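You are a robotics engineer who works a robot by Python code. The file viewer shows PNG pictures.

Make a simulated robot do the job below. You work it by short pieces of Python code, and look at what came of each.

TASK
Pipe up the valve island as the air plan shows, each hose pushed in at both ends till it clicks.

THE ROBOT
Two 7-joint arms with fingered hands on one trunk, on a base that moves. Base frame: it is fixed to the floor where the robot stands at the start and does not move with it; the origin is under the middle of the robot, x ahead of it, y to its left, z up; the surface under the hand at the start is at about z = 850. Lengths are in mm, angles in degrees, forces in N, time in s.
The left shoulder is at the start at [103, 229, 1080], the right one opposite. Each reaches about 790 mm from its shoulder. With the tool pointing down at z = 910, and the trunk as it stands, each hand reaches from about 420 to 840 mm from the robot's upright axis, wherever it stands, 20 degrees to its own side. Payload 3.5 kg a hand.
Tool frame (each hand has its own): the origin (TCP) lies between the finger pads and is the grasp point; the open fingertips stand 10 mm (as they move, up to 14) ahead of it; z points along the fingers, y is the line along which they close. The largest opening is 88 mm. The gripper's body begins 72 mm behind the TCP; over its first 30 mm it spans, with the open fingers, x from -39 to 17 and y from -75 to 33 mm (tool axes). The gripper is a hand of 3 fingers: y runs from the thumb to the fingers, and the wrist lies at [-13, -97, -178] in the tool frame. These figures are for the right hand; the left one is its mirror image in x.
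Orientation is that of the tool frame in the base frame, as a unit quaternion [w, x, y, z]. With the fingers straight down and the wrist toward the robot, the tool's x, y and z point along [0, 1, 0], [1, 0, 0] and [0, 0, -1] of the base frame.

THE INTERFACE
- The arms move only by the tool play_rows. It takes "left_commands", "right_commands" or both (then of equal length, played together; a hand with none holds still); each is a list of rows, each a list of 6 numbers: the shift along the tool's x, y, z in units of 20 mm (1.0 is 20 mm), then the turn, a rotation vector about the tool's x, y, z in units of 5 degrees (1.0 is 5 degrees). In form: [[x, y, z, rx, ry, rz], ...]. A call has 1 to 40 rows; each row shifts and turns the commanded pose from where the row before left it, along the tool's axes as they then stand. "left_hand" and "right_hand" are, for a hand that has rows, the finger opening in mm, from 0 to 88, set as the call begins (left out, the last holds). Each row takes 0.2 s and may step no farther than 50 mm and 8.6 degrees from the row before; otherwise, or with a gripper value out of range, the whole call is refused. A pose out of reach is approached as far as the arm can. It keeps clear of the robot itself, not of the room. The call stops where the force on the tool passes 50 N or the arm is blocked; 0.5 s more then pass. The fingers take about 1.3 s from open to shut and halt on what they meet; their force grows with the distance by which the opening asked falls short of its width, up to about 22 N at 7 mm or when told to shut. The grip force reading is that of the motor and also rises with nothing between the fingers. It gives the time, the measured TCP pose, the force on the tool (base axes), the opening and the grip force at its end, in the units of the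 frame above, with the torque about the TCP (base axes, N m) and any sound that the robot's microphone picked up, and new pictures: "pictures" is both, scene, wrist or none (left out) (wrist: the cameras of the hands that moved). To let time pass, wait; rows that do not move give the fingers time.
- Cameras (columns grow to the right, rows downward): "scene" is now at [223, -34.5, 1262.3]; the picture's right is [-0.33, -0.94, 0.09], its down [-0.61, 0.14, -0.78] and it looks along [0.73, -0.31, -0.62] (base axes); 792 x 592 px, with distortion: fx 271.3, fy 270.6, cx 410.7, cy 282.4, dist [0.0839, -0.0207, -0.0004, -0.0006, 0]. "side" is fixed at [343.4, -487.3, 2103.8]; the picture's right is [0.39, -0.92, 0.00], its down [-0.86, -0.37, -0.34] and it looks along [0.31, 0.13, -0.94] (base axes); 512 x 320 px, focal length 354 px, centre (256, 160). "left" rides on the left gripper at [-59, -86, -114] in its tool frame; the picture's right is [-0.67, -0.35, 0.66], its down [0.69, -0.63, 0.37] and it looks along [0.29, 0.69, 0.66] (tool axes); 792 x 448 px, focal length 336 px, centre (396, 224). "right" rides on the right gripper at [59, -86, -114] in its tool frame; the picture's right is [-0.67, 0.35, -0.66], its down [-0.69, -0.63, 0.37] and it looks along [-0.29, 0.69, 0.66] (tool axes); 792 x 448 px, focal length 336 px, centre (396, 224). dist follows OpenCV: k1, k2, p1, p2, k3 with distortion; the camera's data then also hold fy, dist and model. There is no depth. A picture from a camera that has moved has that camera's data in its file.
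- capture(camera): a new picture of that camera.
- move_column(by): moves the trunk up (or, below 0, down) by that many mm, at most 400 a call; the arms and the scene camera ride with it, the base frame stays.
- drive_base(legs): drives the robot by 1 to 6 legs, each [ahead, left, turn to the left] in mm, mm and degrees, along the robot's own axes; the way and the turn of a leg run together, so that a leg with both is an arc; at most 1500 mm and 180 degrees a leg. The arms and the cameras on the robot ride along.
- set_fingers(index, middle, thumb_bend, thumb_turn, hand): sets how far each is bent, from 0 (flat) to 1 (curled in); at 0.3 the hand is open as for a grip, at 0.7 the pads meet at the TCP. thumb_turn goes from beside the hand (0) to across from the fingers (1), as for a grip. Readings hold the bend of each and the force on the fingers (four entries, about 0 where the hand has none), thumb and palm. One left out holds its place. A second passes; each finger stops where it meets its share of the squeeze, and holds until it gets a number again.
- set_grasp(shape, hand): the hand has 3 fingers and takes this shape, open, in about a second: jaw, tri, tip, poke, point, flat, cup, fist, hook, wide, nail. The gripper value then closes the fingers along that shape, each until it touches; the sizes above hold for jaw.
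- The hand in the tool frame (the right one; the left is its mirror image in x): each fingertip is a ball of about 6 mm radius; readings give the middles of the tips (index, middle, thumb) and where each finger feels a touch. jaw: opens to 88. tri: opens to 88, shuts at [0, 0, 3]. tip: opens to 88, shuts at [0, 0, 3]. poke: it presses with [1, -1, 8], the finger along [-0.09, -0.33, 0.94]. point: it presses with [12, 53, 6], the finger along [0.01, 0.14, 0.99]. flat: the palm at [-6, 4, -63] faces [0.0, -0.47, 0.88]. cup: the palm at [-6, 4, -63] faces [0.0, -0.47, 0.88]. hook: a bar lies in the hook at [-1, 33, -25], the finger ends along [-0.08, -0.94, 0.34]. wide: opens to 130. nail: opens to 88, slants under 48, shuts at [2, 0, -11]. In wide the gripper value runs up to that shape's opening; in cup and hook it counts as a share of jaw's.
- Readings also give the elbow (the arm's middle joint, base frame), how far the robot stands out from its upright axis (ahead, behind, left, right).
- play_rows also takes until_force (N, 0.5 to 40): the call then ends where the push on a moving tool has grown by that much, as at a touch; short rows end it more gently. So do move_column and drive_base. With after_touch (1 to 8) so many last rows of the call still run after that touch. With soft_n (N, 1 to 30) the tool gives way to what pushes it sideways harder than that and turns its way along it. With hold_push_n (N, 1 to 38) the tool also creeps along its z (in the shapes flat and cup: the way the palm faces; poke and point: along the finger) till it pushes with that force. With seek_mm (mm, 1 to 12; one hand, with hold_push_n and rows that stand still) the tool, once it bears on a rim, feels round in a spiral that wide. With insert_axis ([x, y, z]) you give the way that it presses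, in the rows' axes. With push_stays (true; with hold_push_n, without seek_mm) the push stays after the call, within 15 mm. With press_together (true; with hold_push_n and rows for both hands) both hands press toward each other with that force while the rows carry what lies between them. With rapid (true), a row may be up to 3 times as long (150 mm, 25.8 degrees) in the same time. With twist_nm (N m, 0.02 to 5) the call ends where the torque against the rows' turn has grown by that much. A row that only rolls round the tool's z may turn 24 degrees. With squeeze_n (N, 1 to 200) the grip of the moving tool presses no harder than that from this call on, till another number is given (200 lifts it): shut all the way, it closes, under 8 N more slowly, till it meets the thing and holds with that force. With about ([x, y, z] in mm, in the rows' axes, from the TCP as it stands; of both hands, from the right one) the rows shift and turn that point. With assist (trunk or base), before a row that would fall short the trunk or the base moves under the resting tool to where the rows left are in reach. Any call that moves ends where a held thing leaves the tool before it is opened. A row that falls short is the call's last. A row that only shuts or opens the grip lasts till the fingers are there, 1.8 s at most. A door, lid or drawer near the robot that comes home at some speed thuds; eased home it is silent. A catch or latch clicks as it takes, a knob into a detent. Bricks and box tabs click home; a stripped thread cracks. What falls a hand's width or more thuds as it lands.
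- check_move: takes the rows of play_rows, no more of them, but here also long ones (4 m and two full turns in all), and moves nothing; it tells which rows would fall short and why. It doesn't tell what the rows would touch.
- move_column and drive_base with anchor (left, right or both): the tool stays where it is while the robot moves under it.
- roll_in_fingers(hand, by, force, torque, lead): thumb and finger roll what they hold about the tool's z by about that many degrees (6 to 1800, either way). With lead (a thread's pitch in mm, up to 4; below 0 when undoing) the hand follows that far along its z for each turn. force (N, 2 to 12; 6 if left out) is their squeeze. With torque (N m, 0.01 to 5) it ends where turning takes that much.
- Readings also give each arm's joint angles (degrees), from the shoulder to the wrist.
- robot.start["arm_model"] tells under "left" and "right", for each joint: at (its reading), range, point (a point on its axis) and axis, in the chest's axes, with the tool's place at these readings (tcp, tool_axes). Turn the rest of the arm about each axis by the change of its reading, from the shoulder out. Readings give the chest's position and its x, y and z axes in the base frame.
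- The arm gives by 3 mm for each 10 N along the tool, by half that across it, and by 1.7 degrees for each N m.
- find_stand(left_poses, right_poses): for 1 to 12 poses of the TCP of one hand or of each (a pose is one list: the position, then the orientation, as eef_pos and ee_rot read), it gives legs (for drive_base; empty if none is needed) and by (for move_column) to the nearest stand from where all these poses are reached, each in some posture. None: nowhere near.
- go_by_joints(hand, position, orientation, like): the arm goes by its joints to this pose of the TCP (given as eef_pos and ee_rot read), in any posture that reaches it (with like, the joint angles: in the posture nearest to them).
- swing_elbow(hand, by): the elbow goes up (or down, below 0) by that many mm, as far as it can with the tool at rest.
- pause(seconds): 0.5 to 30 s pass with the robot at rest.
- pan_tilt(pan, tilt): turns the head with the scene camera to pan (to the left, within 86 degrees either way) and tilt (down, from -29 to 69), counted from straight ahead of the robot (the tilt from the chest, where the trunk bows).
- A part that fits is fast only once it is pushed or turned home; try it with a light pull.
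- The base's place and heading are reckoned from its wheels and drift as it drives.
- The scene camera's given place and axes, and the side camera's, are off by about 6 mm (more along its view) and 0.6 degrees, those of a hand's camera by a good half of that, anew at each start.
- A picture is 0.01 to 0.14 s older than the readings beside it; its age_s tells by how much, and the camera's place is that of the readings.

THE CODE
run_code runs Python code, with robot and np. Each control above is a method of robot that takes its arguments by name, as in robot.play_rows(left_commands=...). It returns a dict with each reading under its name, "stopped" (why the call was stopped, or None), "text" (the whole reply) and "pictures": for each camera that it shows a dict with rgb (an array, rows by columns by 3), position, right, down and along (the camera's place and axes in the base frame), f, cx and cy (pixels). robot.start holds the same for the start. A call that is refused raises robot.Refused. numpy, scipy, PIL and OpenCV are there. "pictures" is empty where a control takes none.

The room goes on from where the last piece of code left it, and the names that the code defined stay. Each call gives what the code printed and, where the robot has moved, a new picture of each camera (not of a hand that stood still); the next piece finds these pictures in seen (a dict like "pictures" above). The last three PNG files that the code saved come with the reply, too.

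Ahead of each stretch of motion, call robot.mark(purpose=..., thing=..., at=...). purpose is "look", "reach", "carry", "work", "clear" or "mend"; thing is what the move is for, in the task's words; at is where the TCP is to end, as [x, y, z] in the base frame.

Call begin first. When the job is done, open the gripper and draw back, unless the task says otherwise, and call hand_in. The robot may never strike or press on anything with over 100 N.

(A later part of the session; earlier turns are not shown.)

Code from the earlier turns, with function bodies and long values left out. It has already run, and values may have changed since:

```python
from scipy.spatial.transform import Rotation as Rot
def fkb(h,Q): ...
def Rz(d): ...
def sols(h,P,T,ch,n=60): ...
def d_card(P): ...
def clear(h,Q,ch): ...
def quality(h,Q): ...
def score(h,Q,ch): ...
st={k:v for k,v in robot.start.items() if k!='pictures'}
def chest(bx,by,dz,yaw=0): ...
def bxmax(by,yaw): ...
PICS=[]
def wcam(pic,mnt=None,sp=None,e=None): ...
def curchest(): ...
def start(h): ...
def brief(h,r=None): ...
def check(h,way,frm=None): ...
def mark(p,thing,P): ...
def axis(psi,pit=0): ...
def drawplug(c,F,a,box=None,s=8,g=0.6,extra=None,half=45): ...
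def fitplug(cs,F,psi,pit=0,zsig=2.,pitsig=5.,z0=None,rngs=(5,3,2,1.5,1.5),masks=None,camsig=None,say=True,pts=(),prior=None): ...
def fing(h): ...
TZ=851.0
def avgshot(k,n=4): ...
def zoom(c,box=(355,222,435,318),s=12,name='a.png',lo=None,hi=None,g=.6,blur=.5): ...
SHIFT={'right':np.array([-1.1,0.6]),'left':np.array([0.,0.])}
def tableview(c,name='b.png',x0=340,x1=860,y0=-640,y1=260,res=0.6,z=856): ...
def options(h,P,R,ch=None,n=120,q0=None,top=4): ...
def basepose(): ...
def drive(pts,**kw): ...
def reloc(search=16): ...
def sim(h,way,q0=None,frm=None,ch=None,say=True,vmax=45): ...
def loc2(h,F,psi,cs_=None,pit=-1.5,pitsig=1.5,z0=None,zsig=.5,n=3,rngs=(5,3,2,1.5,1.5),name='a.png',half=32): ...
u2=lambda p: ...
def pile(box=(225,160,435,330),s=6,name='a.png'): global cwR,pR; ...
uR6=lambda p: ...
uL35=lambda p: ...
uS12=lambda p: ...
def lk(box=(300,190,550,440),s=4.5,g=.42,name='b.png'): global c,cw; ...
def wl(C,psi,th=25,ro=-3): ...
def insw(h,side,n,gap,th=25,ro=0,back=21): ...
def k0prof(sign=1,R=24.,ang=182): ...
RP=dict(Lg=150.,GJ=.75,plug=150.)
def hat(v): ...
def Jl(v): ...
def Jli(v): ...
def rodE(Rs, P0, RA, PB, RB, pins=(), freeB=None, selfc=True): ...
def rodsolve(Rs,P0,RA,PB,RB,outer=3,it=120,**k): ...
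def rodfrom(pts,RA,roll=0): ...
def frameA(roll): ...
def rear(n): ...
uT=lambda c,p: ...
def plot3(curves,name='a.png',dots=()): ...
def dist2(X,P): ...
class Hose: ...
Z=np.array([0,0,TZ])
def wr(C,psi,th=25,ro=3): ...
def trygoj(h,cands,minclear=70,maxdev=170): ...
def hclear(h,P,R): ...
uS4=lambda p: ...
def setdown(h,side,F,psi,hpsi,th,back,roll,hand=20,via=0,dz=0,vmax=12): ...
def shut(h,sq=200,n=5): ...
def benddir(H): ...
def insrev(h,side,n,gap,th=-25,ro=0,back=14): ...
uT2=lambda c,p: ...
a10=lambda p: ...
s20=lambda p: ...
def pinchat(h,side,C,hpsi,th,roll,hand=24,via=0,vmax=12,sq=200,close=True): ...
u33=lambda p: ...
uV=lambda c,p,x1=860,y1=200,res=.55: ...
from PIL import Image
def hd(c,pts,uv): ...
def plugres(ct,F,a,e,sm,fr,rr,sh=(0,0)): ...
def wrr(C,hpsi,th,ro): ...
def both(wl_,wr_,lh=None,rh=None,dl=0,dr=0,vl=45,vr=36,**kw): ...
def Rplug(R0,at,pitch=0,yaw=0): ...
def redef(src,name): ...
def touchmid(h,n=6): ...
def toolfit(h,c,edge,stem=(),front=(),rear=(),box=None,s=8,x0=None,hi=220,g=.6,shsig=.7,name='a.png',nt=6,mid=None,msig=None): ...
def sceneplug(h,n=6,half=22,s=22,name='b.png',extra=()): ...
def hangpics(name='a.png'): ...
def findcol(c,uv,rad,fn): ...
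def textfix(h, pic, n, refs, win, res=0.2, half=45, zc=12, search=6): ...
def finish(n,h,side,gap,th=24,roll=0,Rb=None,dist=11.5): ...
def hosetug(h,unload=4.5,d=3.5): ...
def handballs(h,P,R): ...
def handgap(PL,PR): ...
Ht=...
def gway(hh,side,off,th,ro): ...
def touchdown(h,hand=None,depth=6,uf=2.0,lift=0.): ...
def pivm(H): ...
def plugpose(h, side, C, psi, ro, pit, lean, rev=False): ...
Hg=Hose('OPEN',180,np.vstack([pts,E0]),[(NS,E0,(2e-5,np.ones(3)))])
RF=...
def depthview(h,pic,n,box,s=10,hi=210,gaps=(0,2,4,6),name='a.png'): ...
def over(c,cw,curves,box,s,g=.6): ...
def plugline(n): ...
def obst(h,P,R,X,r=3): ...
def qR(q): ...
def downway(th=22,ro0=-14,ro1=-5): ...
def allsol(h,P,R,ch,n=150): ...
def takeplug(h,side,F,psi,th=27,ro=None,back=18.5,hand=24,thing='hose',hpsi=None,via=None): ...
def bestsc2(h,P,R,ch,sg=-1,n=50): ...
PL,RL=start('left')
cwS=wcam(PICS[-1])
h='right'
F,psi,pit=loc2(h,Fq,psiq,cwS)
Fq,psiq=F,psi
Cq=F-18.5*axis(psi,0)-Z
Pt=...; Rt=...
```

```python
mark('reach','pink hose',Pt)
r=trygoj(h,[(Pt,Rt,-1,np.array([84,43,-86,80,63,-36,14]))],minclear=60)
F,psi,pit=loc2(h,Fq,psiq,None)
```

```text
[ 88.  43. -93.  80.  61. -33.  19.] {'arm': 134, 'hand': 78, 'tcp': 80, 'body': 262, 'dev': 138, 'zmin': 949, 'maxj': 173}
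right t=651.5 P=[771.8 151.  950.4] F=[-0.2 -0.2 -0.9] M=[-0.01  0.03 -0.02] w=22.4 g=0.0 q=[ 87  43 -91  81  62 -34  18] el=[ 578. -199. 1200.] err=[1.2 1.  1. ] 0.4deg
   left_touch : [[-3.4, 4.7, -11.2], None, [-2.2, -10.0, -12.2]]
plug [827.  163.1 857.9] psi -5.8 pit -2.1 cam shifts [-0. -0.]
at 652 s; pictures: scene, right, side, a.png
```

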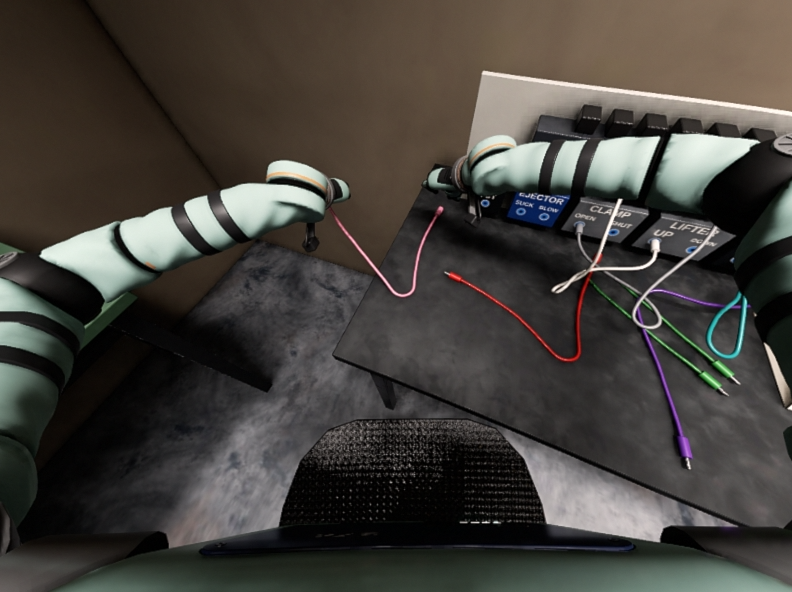

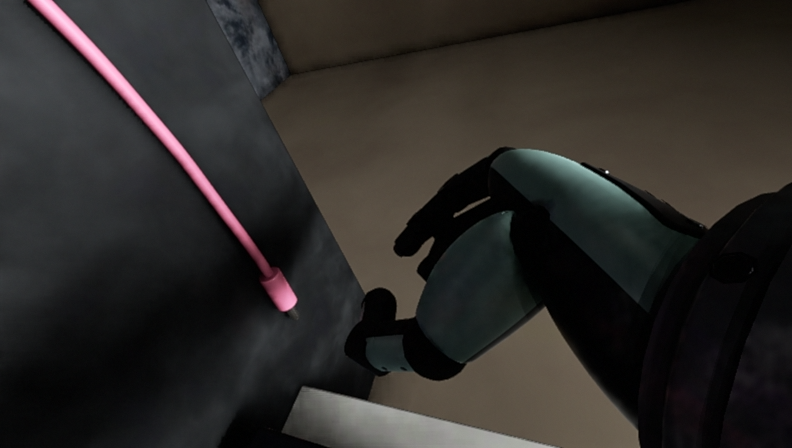

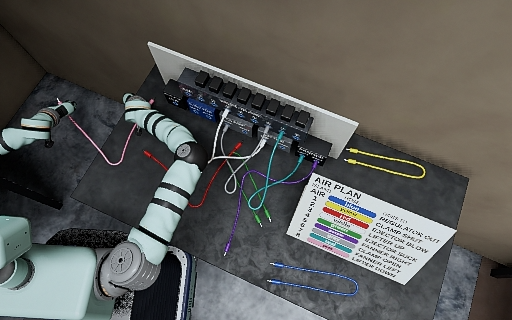

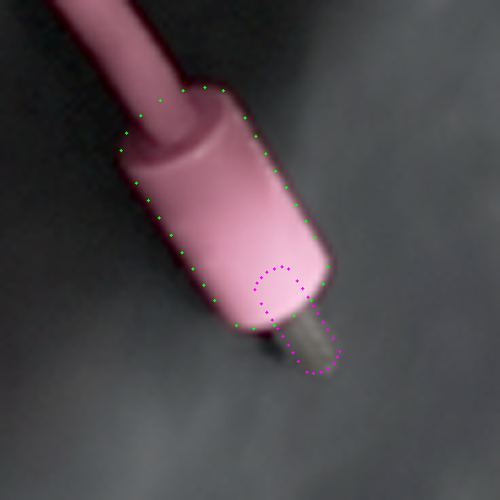

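```python
Cq=F-18.5*axis(psi,0)-Z; sim(h,[wr(Cq+[0,0,25],psi,24),wr(Cq,psi,24)])
takeplug(h,1,F,psi,th=24,thing='pink hose')
c=avgshot(h,3); zoom(c,RF,10,'a.png',hi=200,g=.6)
```

```text
0 q [ 81  27 -91  44 112 -26 -39] minscore 24 lim 24 arm 82 hand 30 body 235
1 q [ 79  23 -91  38 119 -25 -47] minscore 18 lim 18 arm 84 hand 19 body 227
right t=654.2 P=[815.1 166.5 852.2] F=[ 0.1  0.2 -0.6] M=[-0.02  0.   -0.01] w=24.1 g=0.0 q=[ 77  25 -84  42 105 -28 -39] el=[ 554. -127. 1120.] err=[0.5 0.5 0.1] 0.2deg
   left_touch : [[-3.2, 5.6, -10.6], None, [-2.2, -9.2, -12.6]]
   right joints allow a turn about the tool's z of : [0.0, -10.0]
off [-0.8  0.4  1. ]
stopped PIN [809.6 164.8   6.4] F [-0.4, -0.6, 1.1]
right t=657.5 P=[814.6 165.8 848.9] F=[ 0.1  0.2 -0.1] M=[-0.01  0.   -0.01] w=8.6 g=10.1 q=[ 76  24 -83  41 105 -28 -40] el=[ 550. -124. 1111.] err=[-1.1 -0.1  0.9] 0.1deg
   left_mean force : [-0.15, 0.07, 0.18]
   left_touch : [[-3.0, 5.2, -10.5], None, [-2.1, -7.3, -12.0]]
   right_mean force : [-0.07, -0.29, 1.17]
   right_touch : [[3.4, 4.4, -9.6], None, [1.3, -9.6, -11.3]]
   right joints allow a turn about the tool's z of : [0.0, -10.0]
  tips [[3.6, 7.2, -10.8], [-8.6, -2.9, -46.0], [2.4, -12.1, -11.4]] ff [9.2, 0.0, 0.0, 0.0, 8.7, 0.0] touch [[3.4, 4.4, -9.6], None, [1.3, -9.6, -11.3]]
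at 658 s; pictures: scene, right, side, a.png
```

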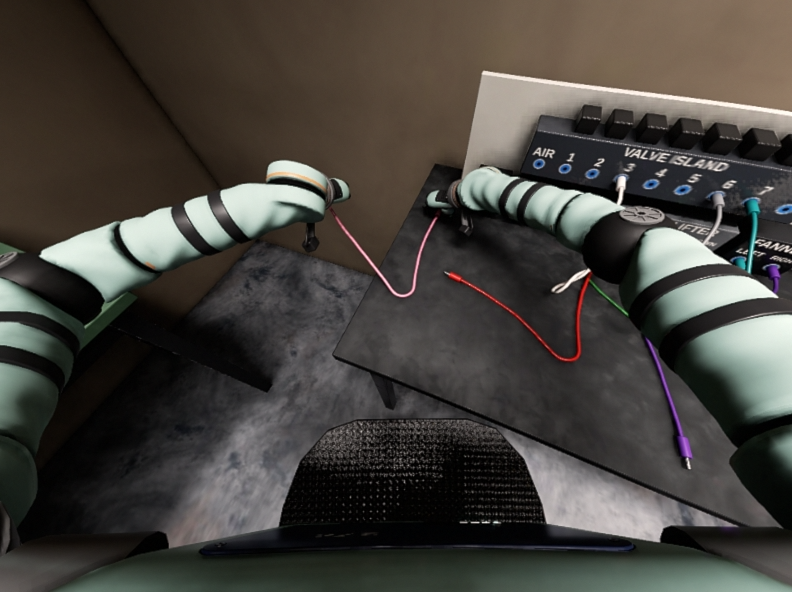

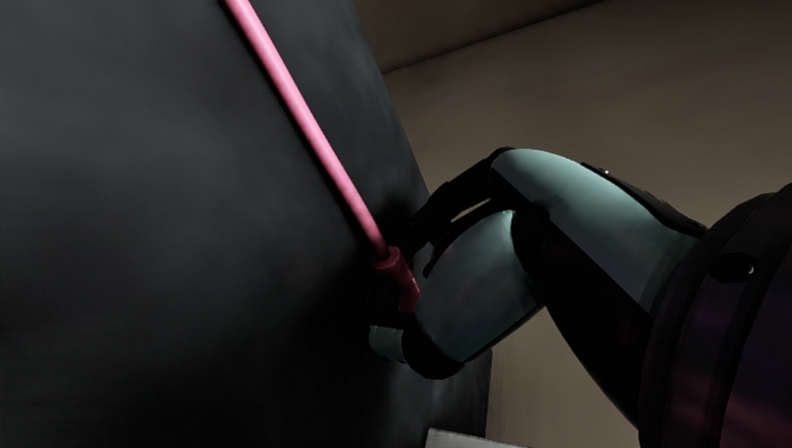

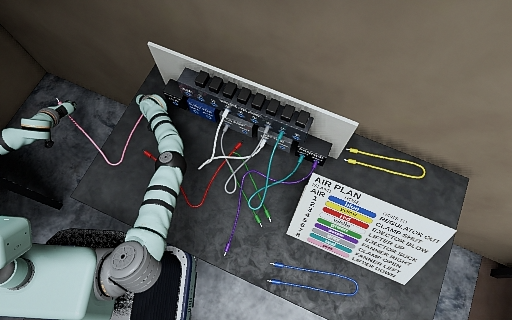

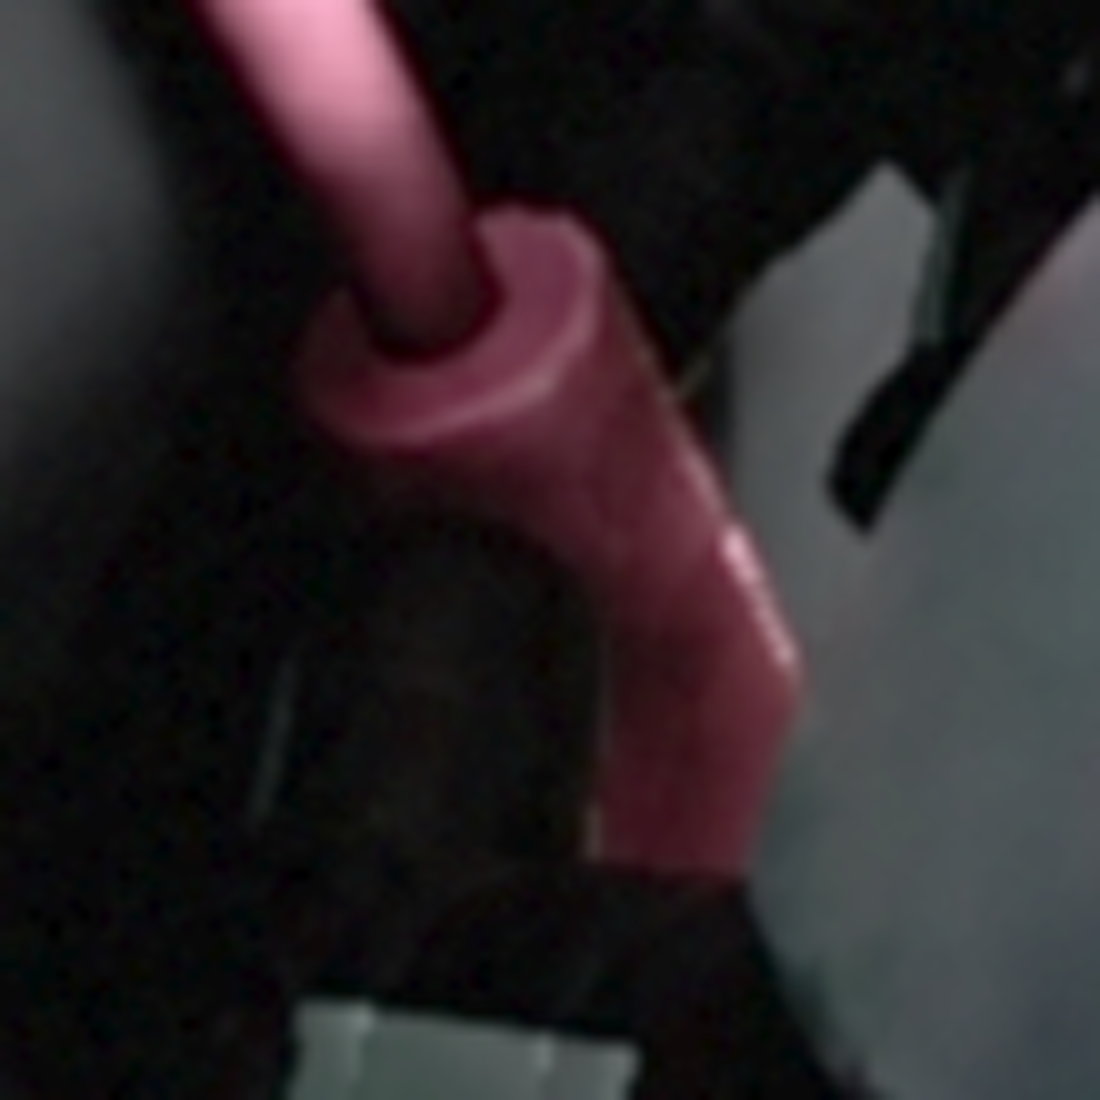

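```python
def Gof(psi,roll,pit): return Rz(psi)@Rot.from_euler('y',-pit,degrees=True).as_matrix()@Rot.from_euler('x',roll,degrees=True).as_matrix()
class Hose2:
    # both ends gripped; poses are (pinch xyz above table, psi, roll, pitch); chir=180 if B lies left of A
    def __init__(s,A,B,pts,chir=180):
        s.A=np.array(A,float); s.B=np.array(B,float); s.offA=Gof(0,-s.A[4],0)@Rz(180)@Rot.from_euler('x',chir,degrees=True).as_matrix()
        PA,RA=s.endA(s.A); PB=s.B[:3]+Z-9*Gof(*s.B[3:])[:,0]
        s.Rs,_,ln=rodfrom(np.vstack([PA,np.array(pts,float)+Z,PB]),RA); G=Gof(*s.B[3:]); R=s.Rs[-1]; R=Rot.align_vectors([G[:,0]],[R[:,0]])[0].as_matrix()@R; s.off=G.T@R; s.go(A,B,1); print('len',round(ln))
    def endA(s,A): G=Gof(*A[3:]); return A[:3]+Z-9*G[:,0],G@s.offA
    def go(s,A,B,n=None):
        A=np.array(A,float); B=np.array(B,float); dA=A-s.A; dB=B-s.B; n=n or int(max(np.linalg.norm(dA[:3]-dB[:3])/30,abs(dA[2])/40,np.abs(np.r_[dA[3:],dB[3:]]).max()/15))+1
        for i in range(1,n+1):
            a=s.A+dA*i/n; b=s.B+dB*i/n; PA,RA=s.endA(a); G=Gof(*b[3:]); PB=b[:3]+Z-9*G[:,0]
            s.Rs=rodsolve(s.Rs,PA,RA,PB,G@s.off,outer=3 if i<n else 8)
        s.A,s.B=A,B; s.E,_,s.X,s.M,s.F=rodE(s.Rs,PA,RA,PB,G@s.off); k=RP['Lg']**3/1e3
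        s.mA=(s.M[0]*k)@Gof(*A[3:]); s.mB=(-s.M[-1]*k)@G
        return 'mA %s mB %s apex %s zmin %d'%(s.mA.round(),s.mB.round(),(s.X[22]-Z).round(),s.X[:,2].min()-TZ)
Hk=Hose2((809,165,7,-6,3,0),(632,375,135,55,10,24),[(720,172,4),(620,168,6),(550,152,12),(530,185,16),(545,230,35),(590,310,90)])
X0_=Hk.X.copy(); cur=[(X0_,(255,150,200))]
for A,B in [((770,120,90,0,0,15),(640,330,190,40,10,28)),((738,-66,290,20,-10,32),(640,150,290,25,15,32)),((690,-400,290,0,-10,32),(660,-165,290,5,15,32)),((725,-425,150,0,-22,10),(660,-200,260,5,15,30)),((740,-385,52,-1,-14,4),(660,-215,240,10,15,30)),((805,-385,52,-1,-6,4),(660,-215,240,10,15,30))]:
    print(A,B,Hk.go(A,B)); cur.append((Hk.X.copy(),(255,150,200)))
Xw=np.array([[797,-315,52],[760,-295,48],[730,-250,48],[700,-200,55],[650,-155,60],[600,-135,60],[640,-160,95],[720,-180,150],[799,-175,177.]])+Z
LOOPS=[(Ht.X,(0,200,200)),(Hg.X,(150,150,150)),(Xw,(255,255,255))]
plot3(cur[2:]+LOOPS)
```

```text
len 536
(770, 120, 90, 0, 0, 15) (640, 330, 190, 40, 10, 28) mA [  4.  -7. -12.] mB [ -3. -18.  14.] apex [524. 178.   3.] zmin 1
(738, -66, 290, 20, -10, 32) (640, 150, 290, 25, 15, 32) mA [  4. -15. -25.] mB [ -4. -13.  28.] apex [561. -15. 101.] zmin 101
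(690, -400, 290, 0, -10, 32) (660, -165, 290, 5, 15, 32) mA [  4. -15. -24.] mB [ -4. -14.  28.] apex [ 536. -298.  101.] zmin 101
(725, -425, 150, 0, -22, 10) (660, -200, 260, 5, 15, 30) mA [  6.  -3. -28.] mB [ -4. -22.  24.] apex [ 522. -293.   54.] zmin 53
(740, -385, 52, -1, -14, 4) (660, -215, 240, 10, 15, 30) mA [  7.   1. -18.] mB [ -3. -26.  14.] apex [ 507. -267.   28.] zmin 23
(805, -385, 52, -1, -6, 4) (660, -215, 240, 10, 15, 30) mA [  6.  -2. -16.] mB [ -2. -31.  23.] apex [ 556. -299.   13.] zmin 10
at 658 s; pictures: a.png
```

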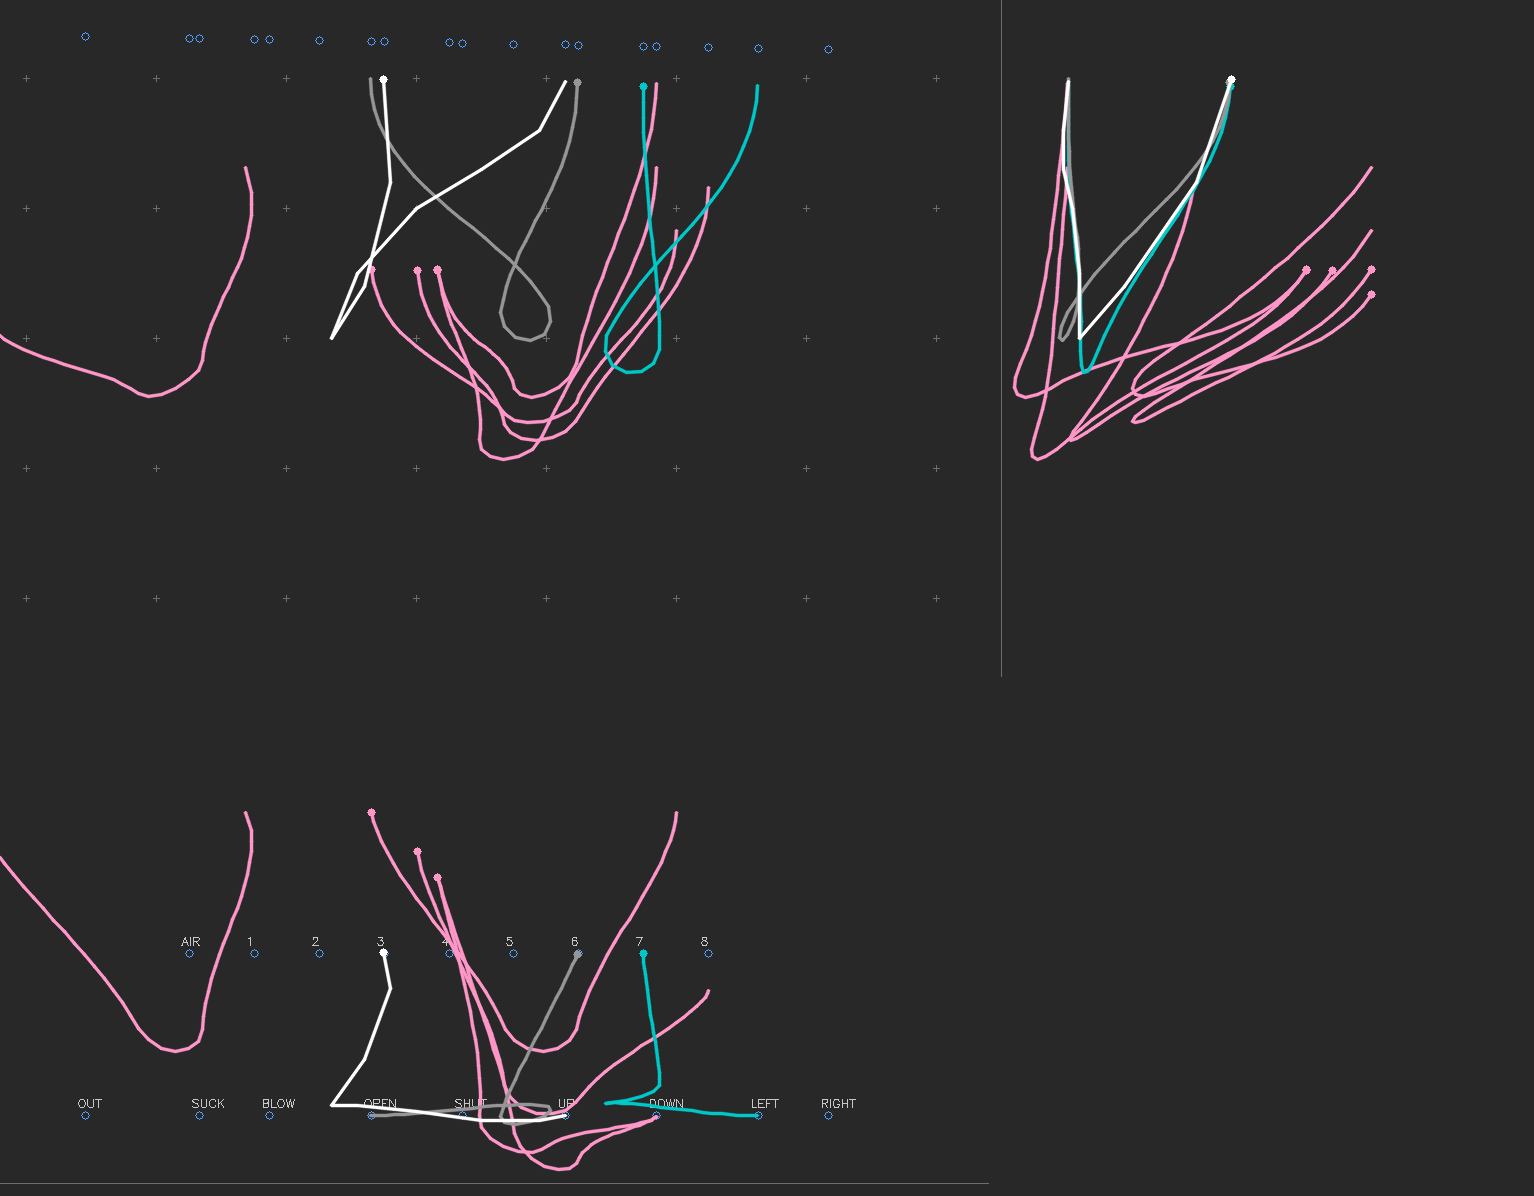

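```python
import copy
chD=chest(160,-55,130,0)
for B in [(660,-215,230,10,25,42),(650,-215,200,20,25,40),(650,-230,200,0,30,40),(640,-200,200,30,10,40),(640,-200,200,10,0,40)]:
    H_=copy.deepcopy(Hk); P_,R_=plugpose('left',-1,B[:3],B[3],B[4],B[5],27)
    print(B,H_.go((790,-385,52,-1,-8,4),B),bestsc2('left',P_,R_,chD),'loops',min(obst('left',P_,R_,X_) for X_,_ in LOOPS))
```

```text
(660, -215, 230, 10, 25, 42) mA [  6.  -4. -16.] mB [ -3. -17.  21.] apex [ 544. -297.    5.] zmin 2 26 loops 109.0
(650, -215, 200, 20, 25, 40) mA [  4.  -6. -10.] mB [ -3. -11.  20.] apex [ 530. -344.    3.] zmin 1 18 loops 88.0
(650, -230, 200, 0, 30, 40) mA [  4.  -6. -10.] mB [ -2. -12.  26.] apex [ 530. -346.    2.] zmin 1 24 loops 89.0
(640, -200, 200, 30, 10, 40) mA [  4.  -5. -11.] mB [ -3. -15.  16.] apex [ 531. -341.    3.] zmin 2 23 loops 103.0
(640, -200, 200, 10, 0, 40) mA [  3.  -4. -13.] mB [ -0. -22.  19.] apex [ 533. -332.    2.] zmin 1 40 loops 104.0
at 658 s; pictures: none, as the robot has not moved
```

```python
pR=lambda A,lean=24: plugpose('right',1,A[:3],A[3],A[4],A[5],lean)
pL=lambda B,lean=27: plugpose('left',-1,B[:3],B[3],B[4],B[5],lean)
P,R=start('right')
wayR=[(P+[-2,0,12],R),pR((765,125,100,2,0,15)),pR((735,-66,290,20,-10,33))]
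wayL=[pL((638,340,185,42,10,28)),pL((630,150,290,28,15,35))]
sim('right',wayR); sim('left',wayL); print(check('right',wayR),check('left',wayL),handgap(wayL[-1],wayR[-1]))
mark('carry','pink hose',wayR[-1][0])
r=both(wayL,wayR,dl=2,vl=27,vr=30); fing('left'); fing('right')
```

```text
0 q [ 80  25 -91  41 115 -25 -43] minscore 21 lim 21 arm 84 hand 28 body 231
1 q [ 76  46 -78  84  60 -36  -1] minscore 40 lim 40 arm 97 hand 42 body 250
2 q [ 39  53   0 114  92 -88 -45] minscore 30 lim 30 arm 142 hand 81 body 284
0 q [ 53  40 -38 108  48 -86  -2] minscore 36 lim 36 arm 239 hand 175 body 262
1 q [  67   13  -38  110   52 -117    3] minscore 32 lim 32 arm 127 hand 207 body 156
('every row is in reach', 9) ('every row is in reach', 7) 138.0
left t=661.7 P=[ 638.5  156.3 1136.5] F=[-0.3  0.2  0.7] M=[-0.02  0.    0.02] w=8.3 g=9.2 q=[  85   30  -58  112   63 -105   21] el=[ 380.  387. 1177.] err=[-0.1  0.3 -0.7] 0.2deg
right t=661.7 P=[ 742.1  -63.6 1136.4] F=[ 0.   0.1 -0.7] M=[ 0.02 -0.03  0.02] w=7.9 g=10.3 q=[ 109   94 -104  118   88  -22  -44] el=[ 459. -410. 1312.] err=[-2.6 -0.6  0.2] 0.3deg
  tips [[-2.6, 9.4, -10.3], [7.1, -2.3, -48.4], [-3.4, -12.9, -12.3]] ff [8.0, 0.0, 0.0, 0.0, 8.0, 0.1] touch [[-3.3, 4.9, -10.6], None, [-1.6, -8.1, -12.3]]
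  tips [[3.2, 8.5, -10.1], [-7.7, -1.3, -49.9], [2.9, -13.2, -11.9]] ff [8.1, 0.1, 0.0, 0.0, 7.9, 0.1] touch [[3.5, 4.9, -11.0], None, [1.7, -9.4, -12.2]]
at 662 s; pictures: scene, right, left, side
```

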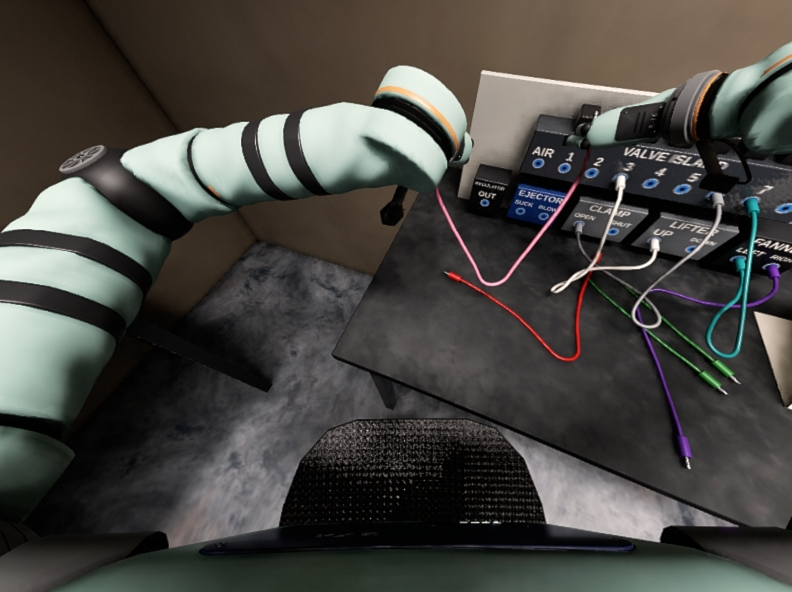

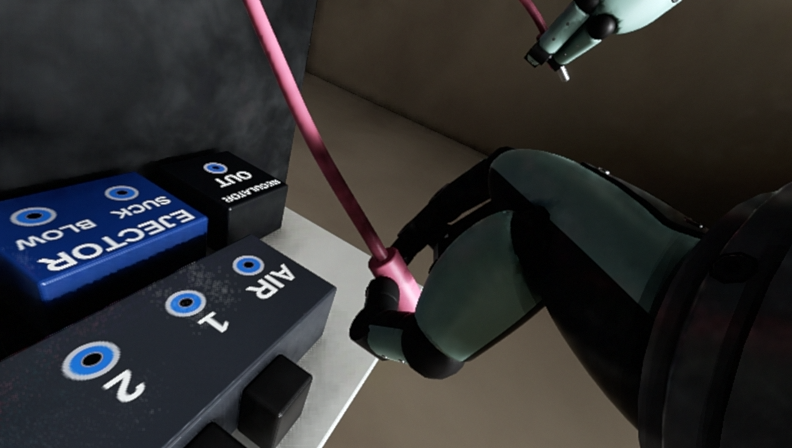

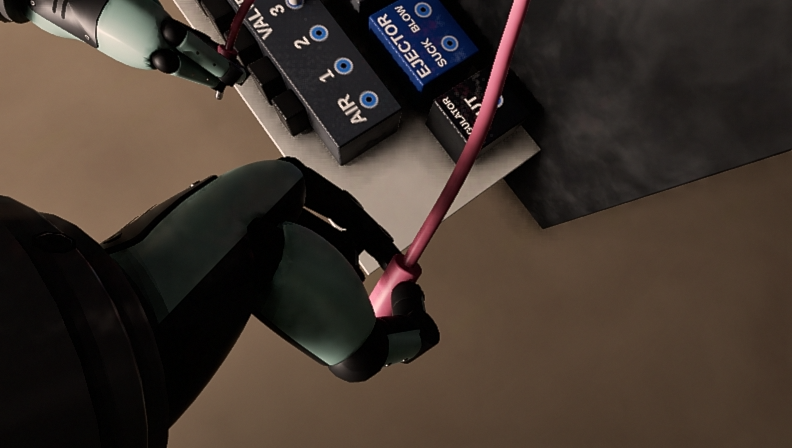

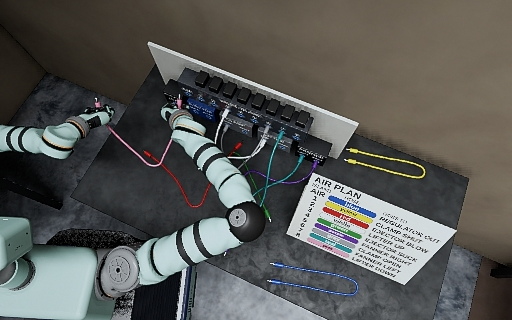

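```python
mark('carry','pink hose',np.array([705,-327,TZ+285]))
r=drive([(160,-55,0)]); brief('left'); fing('left'); brief('right'); fing('right')
cwS=reloc()
sim('right',[pR((700,-410,280,0,-15,30)),pR((725,-425,150,0,-22,10)),insw('right',1,'DOWN',50,26,-14,19)])
```

```text
legs [[11.9, -61.2, -20.0]]
left t=663.6 P=[ 682.2  -79.4 1137.7] F=[-0.8 -0.3  1.2] M=[-0.04  0.02  0.02] w=8.2 g=10.3 q=[  85   30  -58  112   63 -105   21] el=[ 515.  225. 1177.]
  tips [[-3.0, 8.1, -10.1], [7.1, -2.3, -48.4], [-1.9, -12.7, -12.2]] ff [7.7, 0.1, 0.0, 0.0, 7.5, 0.0] touch [[-3.5, 5.4, -11.5], None, [-1.5, -9.4, -10.8]]
right t=663.6 P=[ 706.6 -321.7 1135.6] F=[-0.8 -0.6  0.4] M=[0.   0.02 0.  ] w=7.9 g=9.3 q=[ 110   94 -104  118   88  -22  -44] el=[ 323. -554. 1318.]
  tips [[3.2, 8.5, -10.1], [-7.7, -1.3, -49.9], [2.9, -13.2, -11.9]] ff [8.1, 0.1, 0.1, 0.1, 8.1, 0.0] touch [[3.0, 4.9, -11.4], None, [2.1, -9.3, -11.7]]
scene 6 ports; offset [0.  1.6 0.4] spread [0.  0.4 0.4] ncc 0.92 
rms 0.14 panel [ 827.05   -1.04 1027.82  902.8 ] +- [0. 0. 0. 0.] pitch -49.97 stand [ 8.29  4.39 -0.82] +- [1.3  2.13 0.17]
base [159.8 -52.6  -0. ]
0 q [ 111   98 -110  108  119  -27  -79] minscore 31 lim 31 arm 201 hand 73 body 314
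1 q [ 81  82 -86  91 117 -47 -70] minscore 39 lim 39 arm 93 hand 39 body 314
2 q [ 67  67 -76  75 124 -50 -77] minscore 30 lim 40 arm 30 hand 26 body 307
at 664 s; pictures: scene, right, left, side
```

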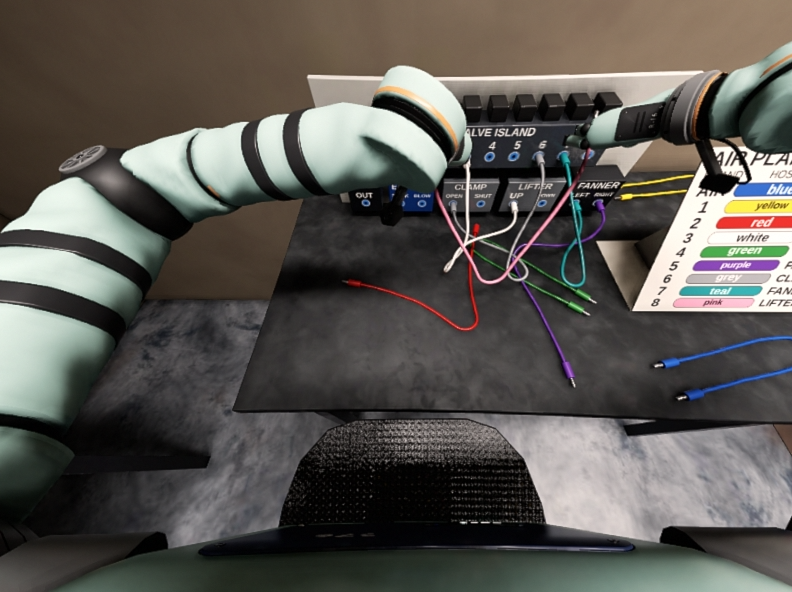

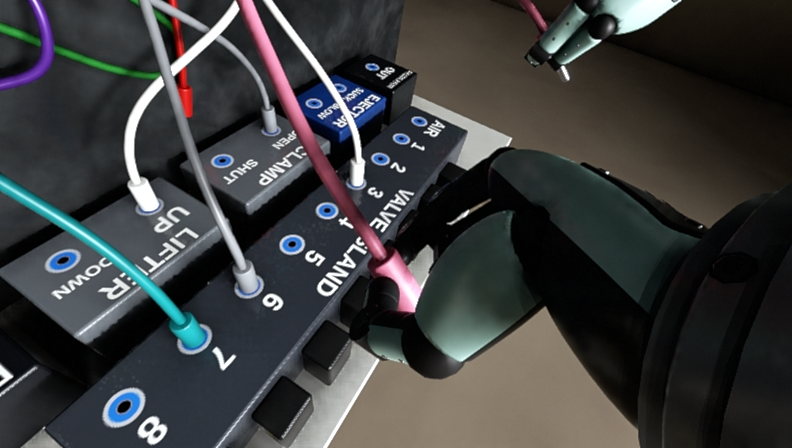

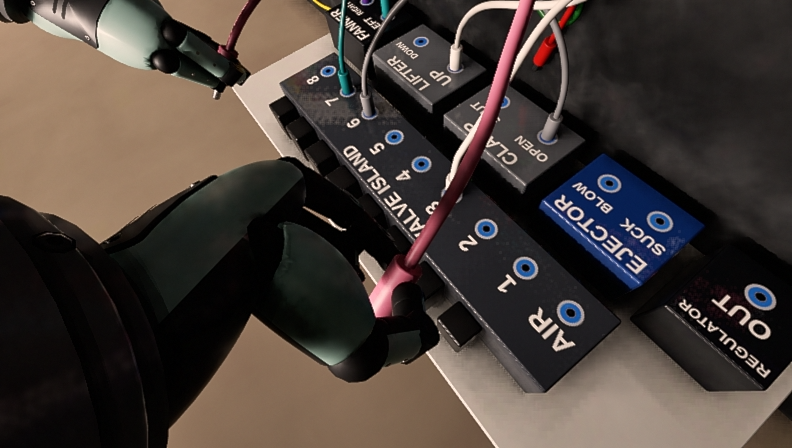

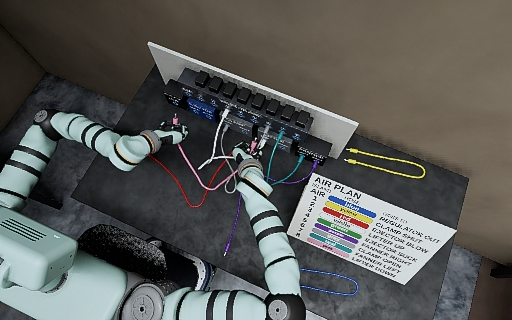

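```python
def family(h,P,R,ch=None,sg=-1,n=250,step=22):
    ch=ch or curchest(); Q,pts=sols(h,P,R,ch,n); m=Q[:,5]*sg>0; Q=Q[m]; e,e2,b=clear(h,Q,ch); el=ch[0]+fkb(h,Q)[2][:,3]@ch[1].T; last=-999
    for i in np.argsort(Q[:,2]):
        if Q[i,2]-last>step: last=Q[i,2]; print('   ',Q[i].round().astype(int),'arm',round(e[i]),'hand',round(e2[i]),'lim',round(quality(h,Q[i][None])[0]),'body',round(b[i]),'elbow',el[i].round())
for nm,w in (('now',start('right')),('mid',pR((725,-425,170,0,-22,10))),('g50',insw('right',1,'DOWN',50,26,-14,19)),('g10',insw('right',1,'DOWN',10,26,-9,19)),('full',insw('right',1,'DOWN',-16,26,-7,19))):
    print(nm); family('right',*w)
```

```text
now
    [ 140   85 -144  116   83   -5  -41] arm 222 hand 152 lim 3 body 296 elbow [ 329. -517. 1375.]
    [ 122   91 -121  117   88  -16  -46] arm 215 hand 152 lim 26 body 300 elbow [ 326. -541. 1336.]
    [ 99  94 -92 117  90 -25 -46] arm 209 hand 152 lim 27 body 302 elbow [ 326. -555. 1300.]
    [ 78  92 -68 117  91 -33 -46] arm 204 hand 152 lim 27 body 303 elbow [ 327. -563. 1270.]
    [ 51  83 -31 116  92 -50 -45] arm 193 hand 152 lim 28 body 305 elbow [ 337. -567. 1200.]
    [ 40  63  -7 115  92 -76 -44] arm 179 hand 152 lim 29 body 304 elbow [ 361. -538. 1104.]
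    [  42   30   15  115   92 -116  -43] arm 107 hand 152 lim 29 body 225 elbow [ 411. -420. 1008.]
    [  55    1   38  116   94 -158  -40] arm 111 hand 152 lim 6 body 166 elbow [ 453. -272. 1013.]
    [-60 129  63 108 104 -17 -59] arm 216 hand 152 lim 6 body 294 elbow [ 316. -531. 1325.]
    [  96  -20   88  117   47 -161  -89] arm 221 hand 152 lim 3 body 151 elbow [ 473. -129. 1165.]
    [ 115  -17  111  117   14 -138 -124] arm 233 hand 152 lim 6 body 107 elbow [ 467. -116. 1248.]
    [ 134   -4  136  116  -18 -111 -157] arm 245 hand 152 lim 11 body 63 elbow [ 448. -142. 1353.]
mid
    [ 121   72 -144   90  158  -27 -104] arm 118 hand 47 lim 3 body 289 elbow [ 400. -488. 1347.]
    [ 107   80 -120   91  134  -36  -82] arm 112 hand 47 lim 27 body 302 elbow [ 385. -520. 1308.]
    [ 92  83 -97  91 123 -45 -73] arm 107 hand 47 lim 41 body 310 elbow [ 376. -537. 1273.]
    [ 76  82 -75  91 116 -54 -67] arm 102 hand 47 lim 48 body 316 elbow [ 371. -547. 1238.]
    [ 59  77 -50  90 110 -66 -61] arm 95 hand 47 lim 54 body 320 elbow [ 368. -551. 1191.]
    [ 45  66 -23  90 103 -85 -56] arm 87 hand 47 lim 54 body 311 elbow [ 372. -537. 1124.]
    [  41   48   -1   89   96 -109  -52] arm 79 hand 47 lim 55 body 279 elbow [ 389. -491. 1054.]
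    [  46   23   25   90   86 -141  -52] arm 78 hand 47 lim 23 body 210 elbow [ 429. -387. 1008.]
    [  64    1   58   91   55 -154  -73] arm 94 hand 47 lim 10 body 187 elbow [ 476. -268. 1047.]
    [  80   -5   81   91   20 -139 -103] arm 105 hand 47 lim 18 body 187 elbow [ 497. -219. 1109.]
    [  98   -4  107   91  -14 -117 -131] arm 116 hand 47 lim 19 body 186 elbow [ 508. -199. 1193.]
    [ 114    6  131   90  -43  -93 -152] arm 124 hand 47 lim 16 body 156 elbow [ 505. -216. 1280.]
g50
    [ 103   56 -144   74 -159  -31 -132] arm 44 hand 28 lim 3 body 276 elbow [ 470. -442. 1275.]
    [  92   64 -120   75  161  -33 -104] arm 37 hand 28 lim 3 body 292 elbow [ 448. -482. 1243.]
    [ 77  67 -94  75 135 -42 -85] arm 33 hand 28 lim 29 body 304 elbow [ 428. -506. 1202.]
    [ 57  63 -58  75 115 -59 -71] arm 28 hand 28 lim 49 body 304 elbow [ 408. -515. 1136.]
    [ 46  55 -34  74 105 -75 -66] arm 27 hand 28 lim 54 body 290 elbow [ 398. -501. 1083.]
    [ 40  40  -8  74  92 -96 -63] arm 32 hand 28 lim 54 body 254 elbow [ 397. -457. 1023.]
    [  42   20   20   74   76 -119  -65] arm 48 hand 28 lim 43 body 183 elbow [ 413. -375.  986.]
    [  49    6   42   74   59 -129  -74] arm 63 hand 28 lim 29 body 159 elbow [ 436. -308.  993.]
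    [  61   -3   65   75   36 -130  -90] arm 76 hand 28 lim 20 body 171 elbow [ 462. -255. 1028.]
    [  82   -5  101   75   -2 -115 -119] arm 86 hand 28 lim 18 body 186 elbow [ 496. -218. 1109.]
    [  94    0  124   75  -27 -100 -135] arm 86 hand 28 lim 23 body 196 elbow [ 512. -223. 1170.]
g10
    [  97   49 -144   56 -146  -46 -130] arm 21 hand 23 lim 3 body 271 elbow [ 487. -422. 1241.]
    [  81   59 -101   57  161  -48 -102] arm 8 hand 23 lim 3 body 292 elbow [ 458. -472. 1193.]
    [ 69  58 -75  57 139 -56 -89] arm 5 hand 23 lim 25 body 295 elbow [ 445. -483. 1156.]
    [ 59  54 -51  57 122 -67 -80] arm 4 hand 23 lim 37 body 290 elbow [ 435. -480. 1116.]
    [ 51  45 -24  56 105 -82 -75] arm 9 hand 23 lim 36 body 272 elbow [ 431. -458. 1070.]
    [  49   29    8   56   84 -102  -73] arm 23 hand 23 lim 36 body 237 elbow [ 438. -404. 1030.]
    [  53   17   32   56   66 -114  -77] arm 37 hand 23 lim 36 body 211 elbow [ 453. -353. 1024.]
    [  60    9   55   57   46 -120  -86] arm 48 hand 23 lim 32 body 202 elbow [ 471. -310. 1039.]
    [  76    3   91   57    9 -114 -107] arm 60 hand 23 lim 26 body 205 elbow [ 499. -269. 1095.]
    [  97   15  142   57  -49  -86 -136] arm 55 hand 23 lim 5 body 223 elbow [ 521. -287. 1198.]
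full
    [  92   44 -144   41 -140  -57 -124] arm 17 hand 16 lim 3 body 267 elbow [ 497. -405. 1206.]
    [  76   51  -91   41  161  -59 -101] arm 5 hand 16 lim 3 body 283 elbow [ 473. -446. 1164.]
    [ 69  50 -68  41 141 -65 -93] arm 3 hand 16 lim 21 body 282 elbow [ 465. -450. 1138.]
    [ 61  45 -40  41 119 -76 -85] arm 6 hand 16 lim 21 body 274 elbow [ 459. -442. 1105.]
    [ 57  37 -15  41 100 -87 -82] arm 12 hand 16 lim 21 body 261 elbow [ 459. -422. 1079.]
    [ 57  27  14  41  78 -99 -82] arm 23 hand 16 lim 21 body 243 elbow [ 466. -387. 1061.]
    [  61   18   41   41   55 -107  -87] arm 35 hand 16 lim 21 body 229 elbow [ 478. -352. 1062.]
    [  69   13   68   41   29 -109  -96] arm 44 hand 16 lim 21 body 223 elbow [ 492. -321. 1082.]
    [  79   11  100   41   -3 -103 -111] arm 49 hand 16 lim 21 body 225 elbow [ 508. -304. 1120.]
    [  88   15  126   41  -32  -93 -122] arm 47 hand 16 lim 21 body 231 elbow [ 516. -308. 1156.]
at 664 s; pictures: none, as the robot has not moved
```

```python
TU=np.vstack([plugline('7'),Ht.X[24:]])
for z,pit in ((230,25),(180,18),(140,12),(100,8),(70,5),(52,4)):
    res=[]
    for x in (715,730,745):
        for y in range(-450,-380,8):
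            for ro in range(-30,5,5):
                P_,R_=pR((x,y,z,0,ro,pit)); B,rr=handballs('right',P_,R_)
                a=(d_card(B)-rr).min(); t=obst('right',P_,R_,TU); tl=min(obst('right',P_,R_,Ht.X[:24]),np.linalg.norm(Ht.X[:24]-(np.array([x,y,z])+Z),axis=1).min()-18)
                res.append((round(min(a-10,t+5,tl+5)),x,y,ro,round(a),round(t),round(tl)))
    print(z,sorted(res,reverse=True)[:4])
```

```text
230 [(79, 715, -386, -25, 90, 74, 160), (77, 715, -386, -20, 87, 77, 160), (76, 715, -386, -30, 94, 71, 160), (75, 730, -386, -20, 87, 70, 164)]
180 [(47, 715, -386, -10, 62, 42, 112), (45, 715, -386, -15, 71, 40, 112), (44, 715, -386, -5, 54, 43, 112), (43, 715, -386, -20, 79, 38, 112)]
140 [(23, 730, -386, -30, 76, 18, 80), (23, 715, -386, -15, 57, 18, 75), (23, 715, -386, -20, 65, 18, 75), (23, 715, -386, -25, 74, 18, 75)]
100 [(13, 715, -386, -25, 63, 8, 41), (12, 715, -386, -20, 54, 7, 41), (10, 730, -386, -30, 68, 5, 48), (10, 715, -386, -30, 72, 5, 41)]
70 [(9, 745, -426, -30, 24, 4, 11), (7, 745, -418, -25, 24, 2, 17), (6, 745, -426, -25, 16, 9, 11), (6, 745, -434, -30, 16, 12, 6)]
52 [(10, 745, -418, -25, 25, 5, 12), (9, 745, -426, -30, 25, 4, 5), (9, 730, -418, -25, 24, 4, 4), (7, 745, -410, -20, 17, 7, 19)]
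at 664 s; pictures: none, as the robot has not moved
```

```python
h='right'; c=avgshot(h,4); zoom(c,RF,10,'a.png',hi=255,g=.8)
cL=avgshot('left',4); zoom(cL,(185,30,265,110),12,'b.png',hi=220,g=.6); print(SHIFT)
```

```text
{'right': array([-0.8,  0.5]), 'left': array([0., 0.])}
at 668 s; pictures: a.png, b.png
```

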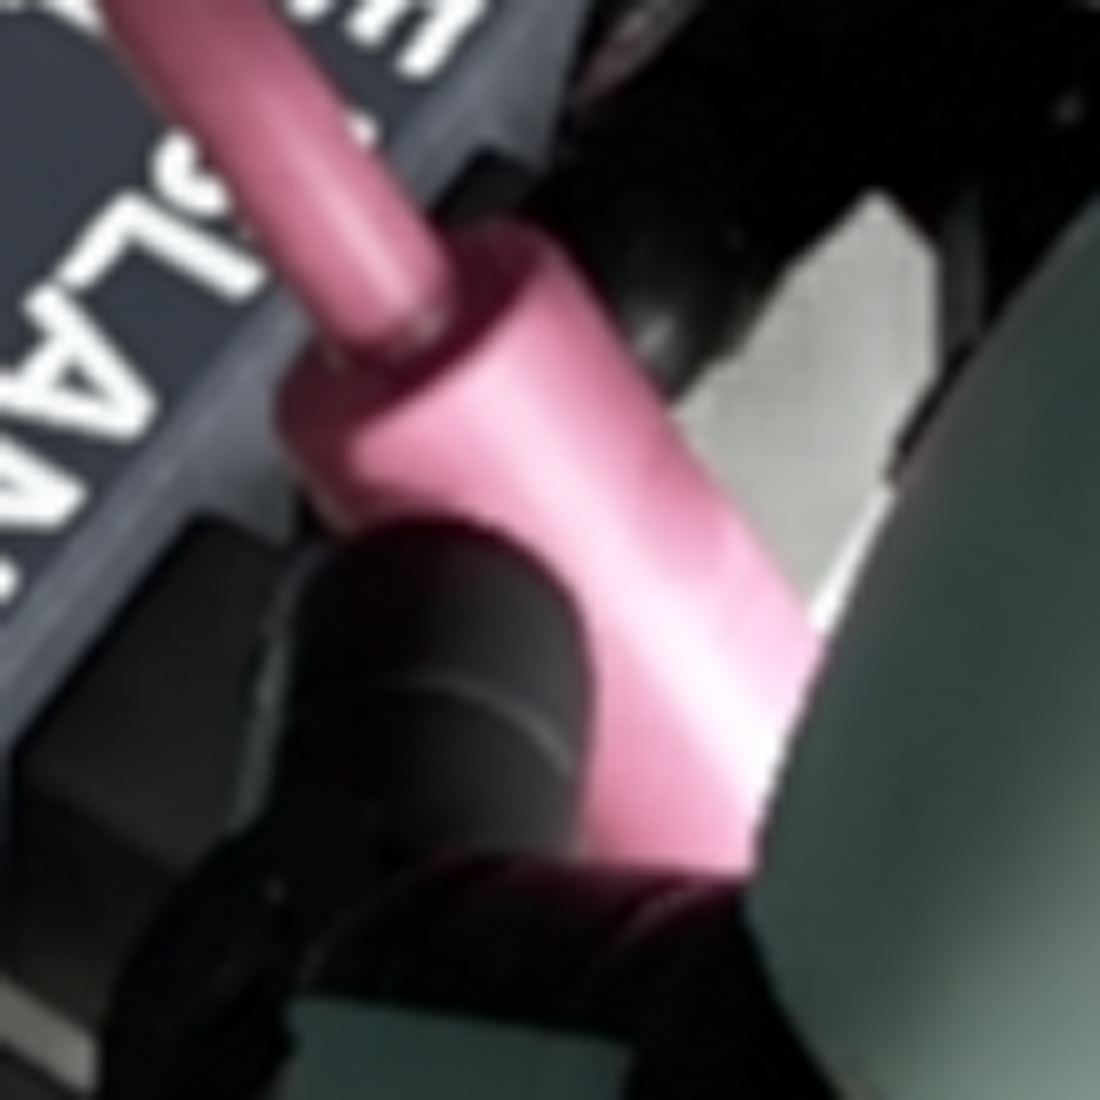

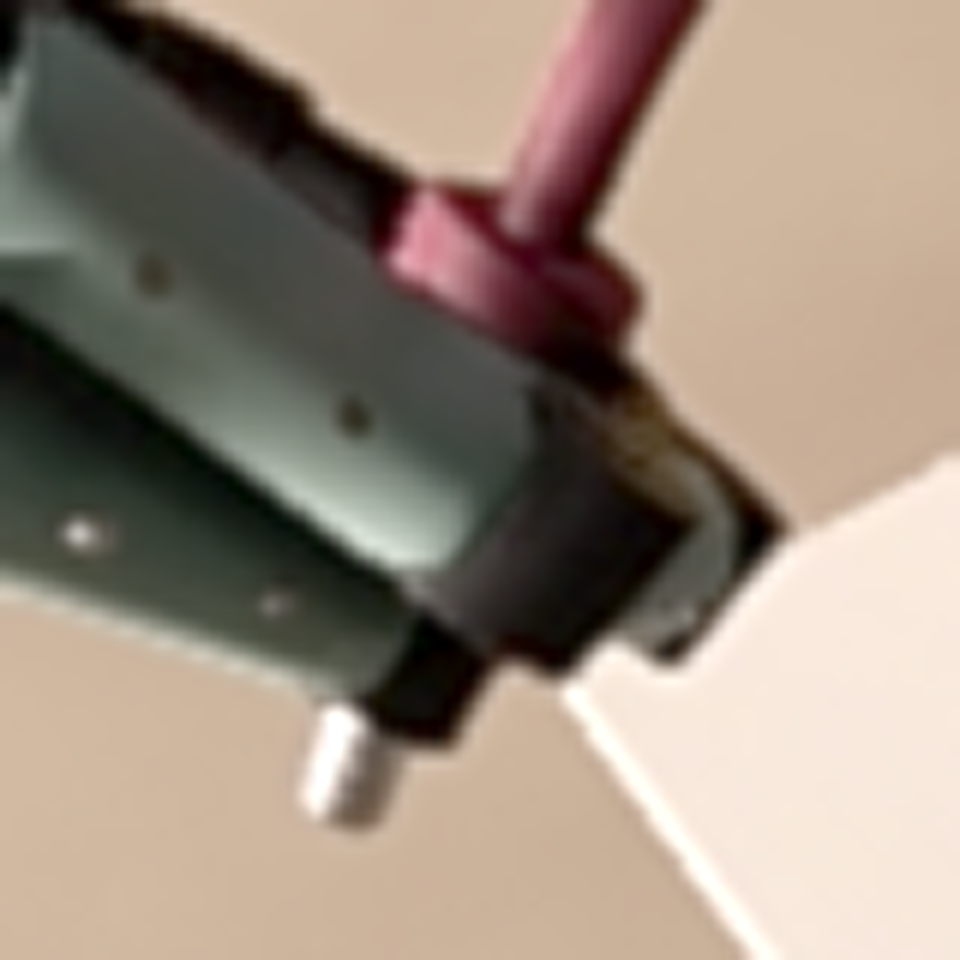

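```python
Ft,at=toolfit(h,c,[(575,270),(625,342),(680,418),(745,515),(812,625),(300,480),(335,522)],rear=[(276,410),(290,372),(320,342),(480,225),(525,222),(350,440),(420,400),(490,335),(535,265)],box=RF,s=10,x0=(np.array([-16,-2,-4.]),np.array([-.92,0,.38])),hi=255,g=.8,nt=2)
```

```text
front [-16.4  -4.1  -8.8] axis [-0.98 -0.1   0.14] +- [0.8 0.8] lean 8.0 yaw -5.6 shift/bias [-0.8  0.5  0.2] tip [-31.7  -5.6  -6.6] +- [0.4 0.7 0.7]
  res [ 0.5  0.4  0.8  0.2 -1.9  0.6 -0.1 -0.8 -0.3 -1.2  1.2  1.   1.4  0.5 -0.9 -1.5  0.1 -0.  -0.   0.1 -0.1  0.5  0.2  0.5] pinch behind front 19.3 mid [  2.6  -2.2 -11.6] 2
at 668 s; pictures: a.png
```

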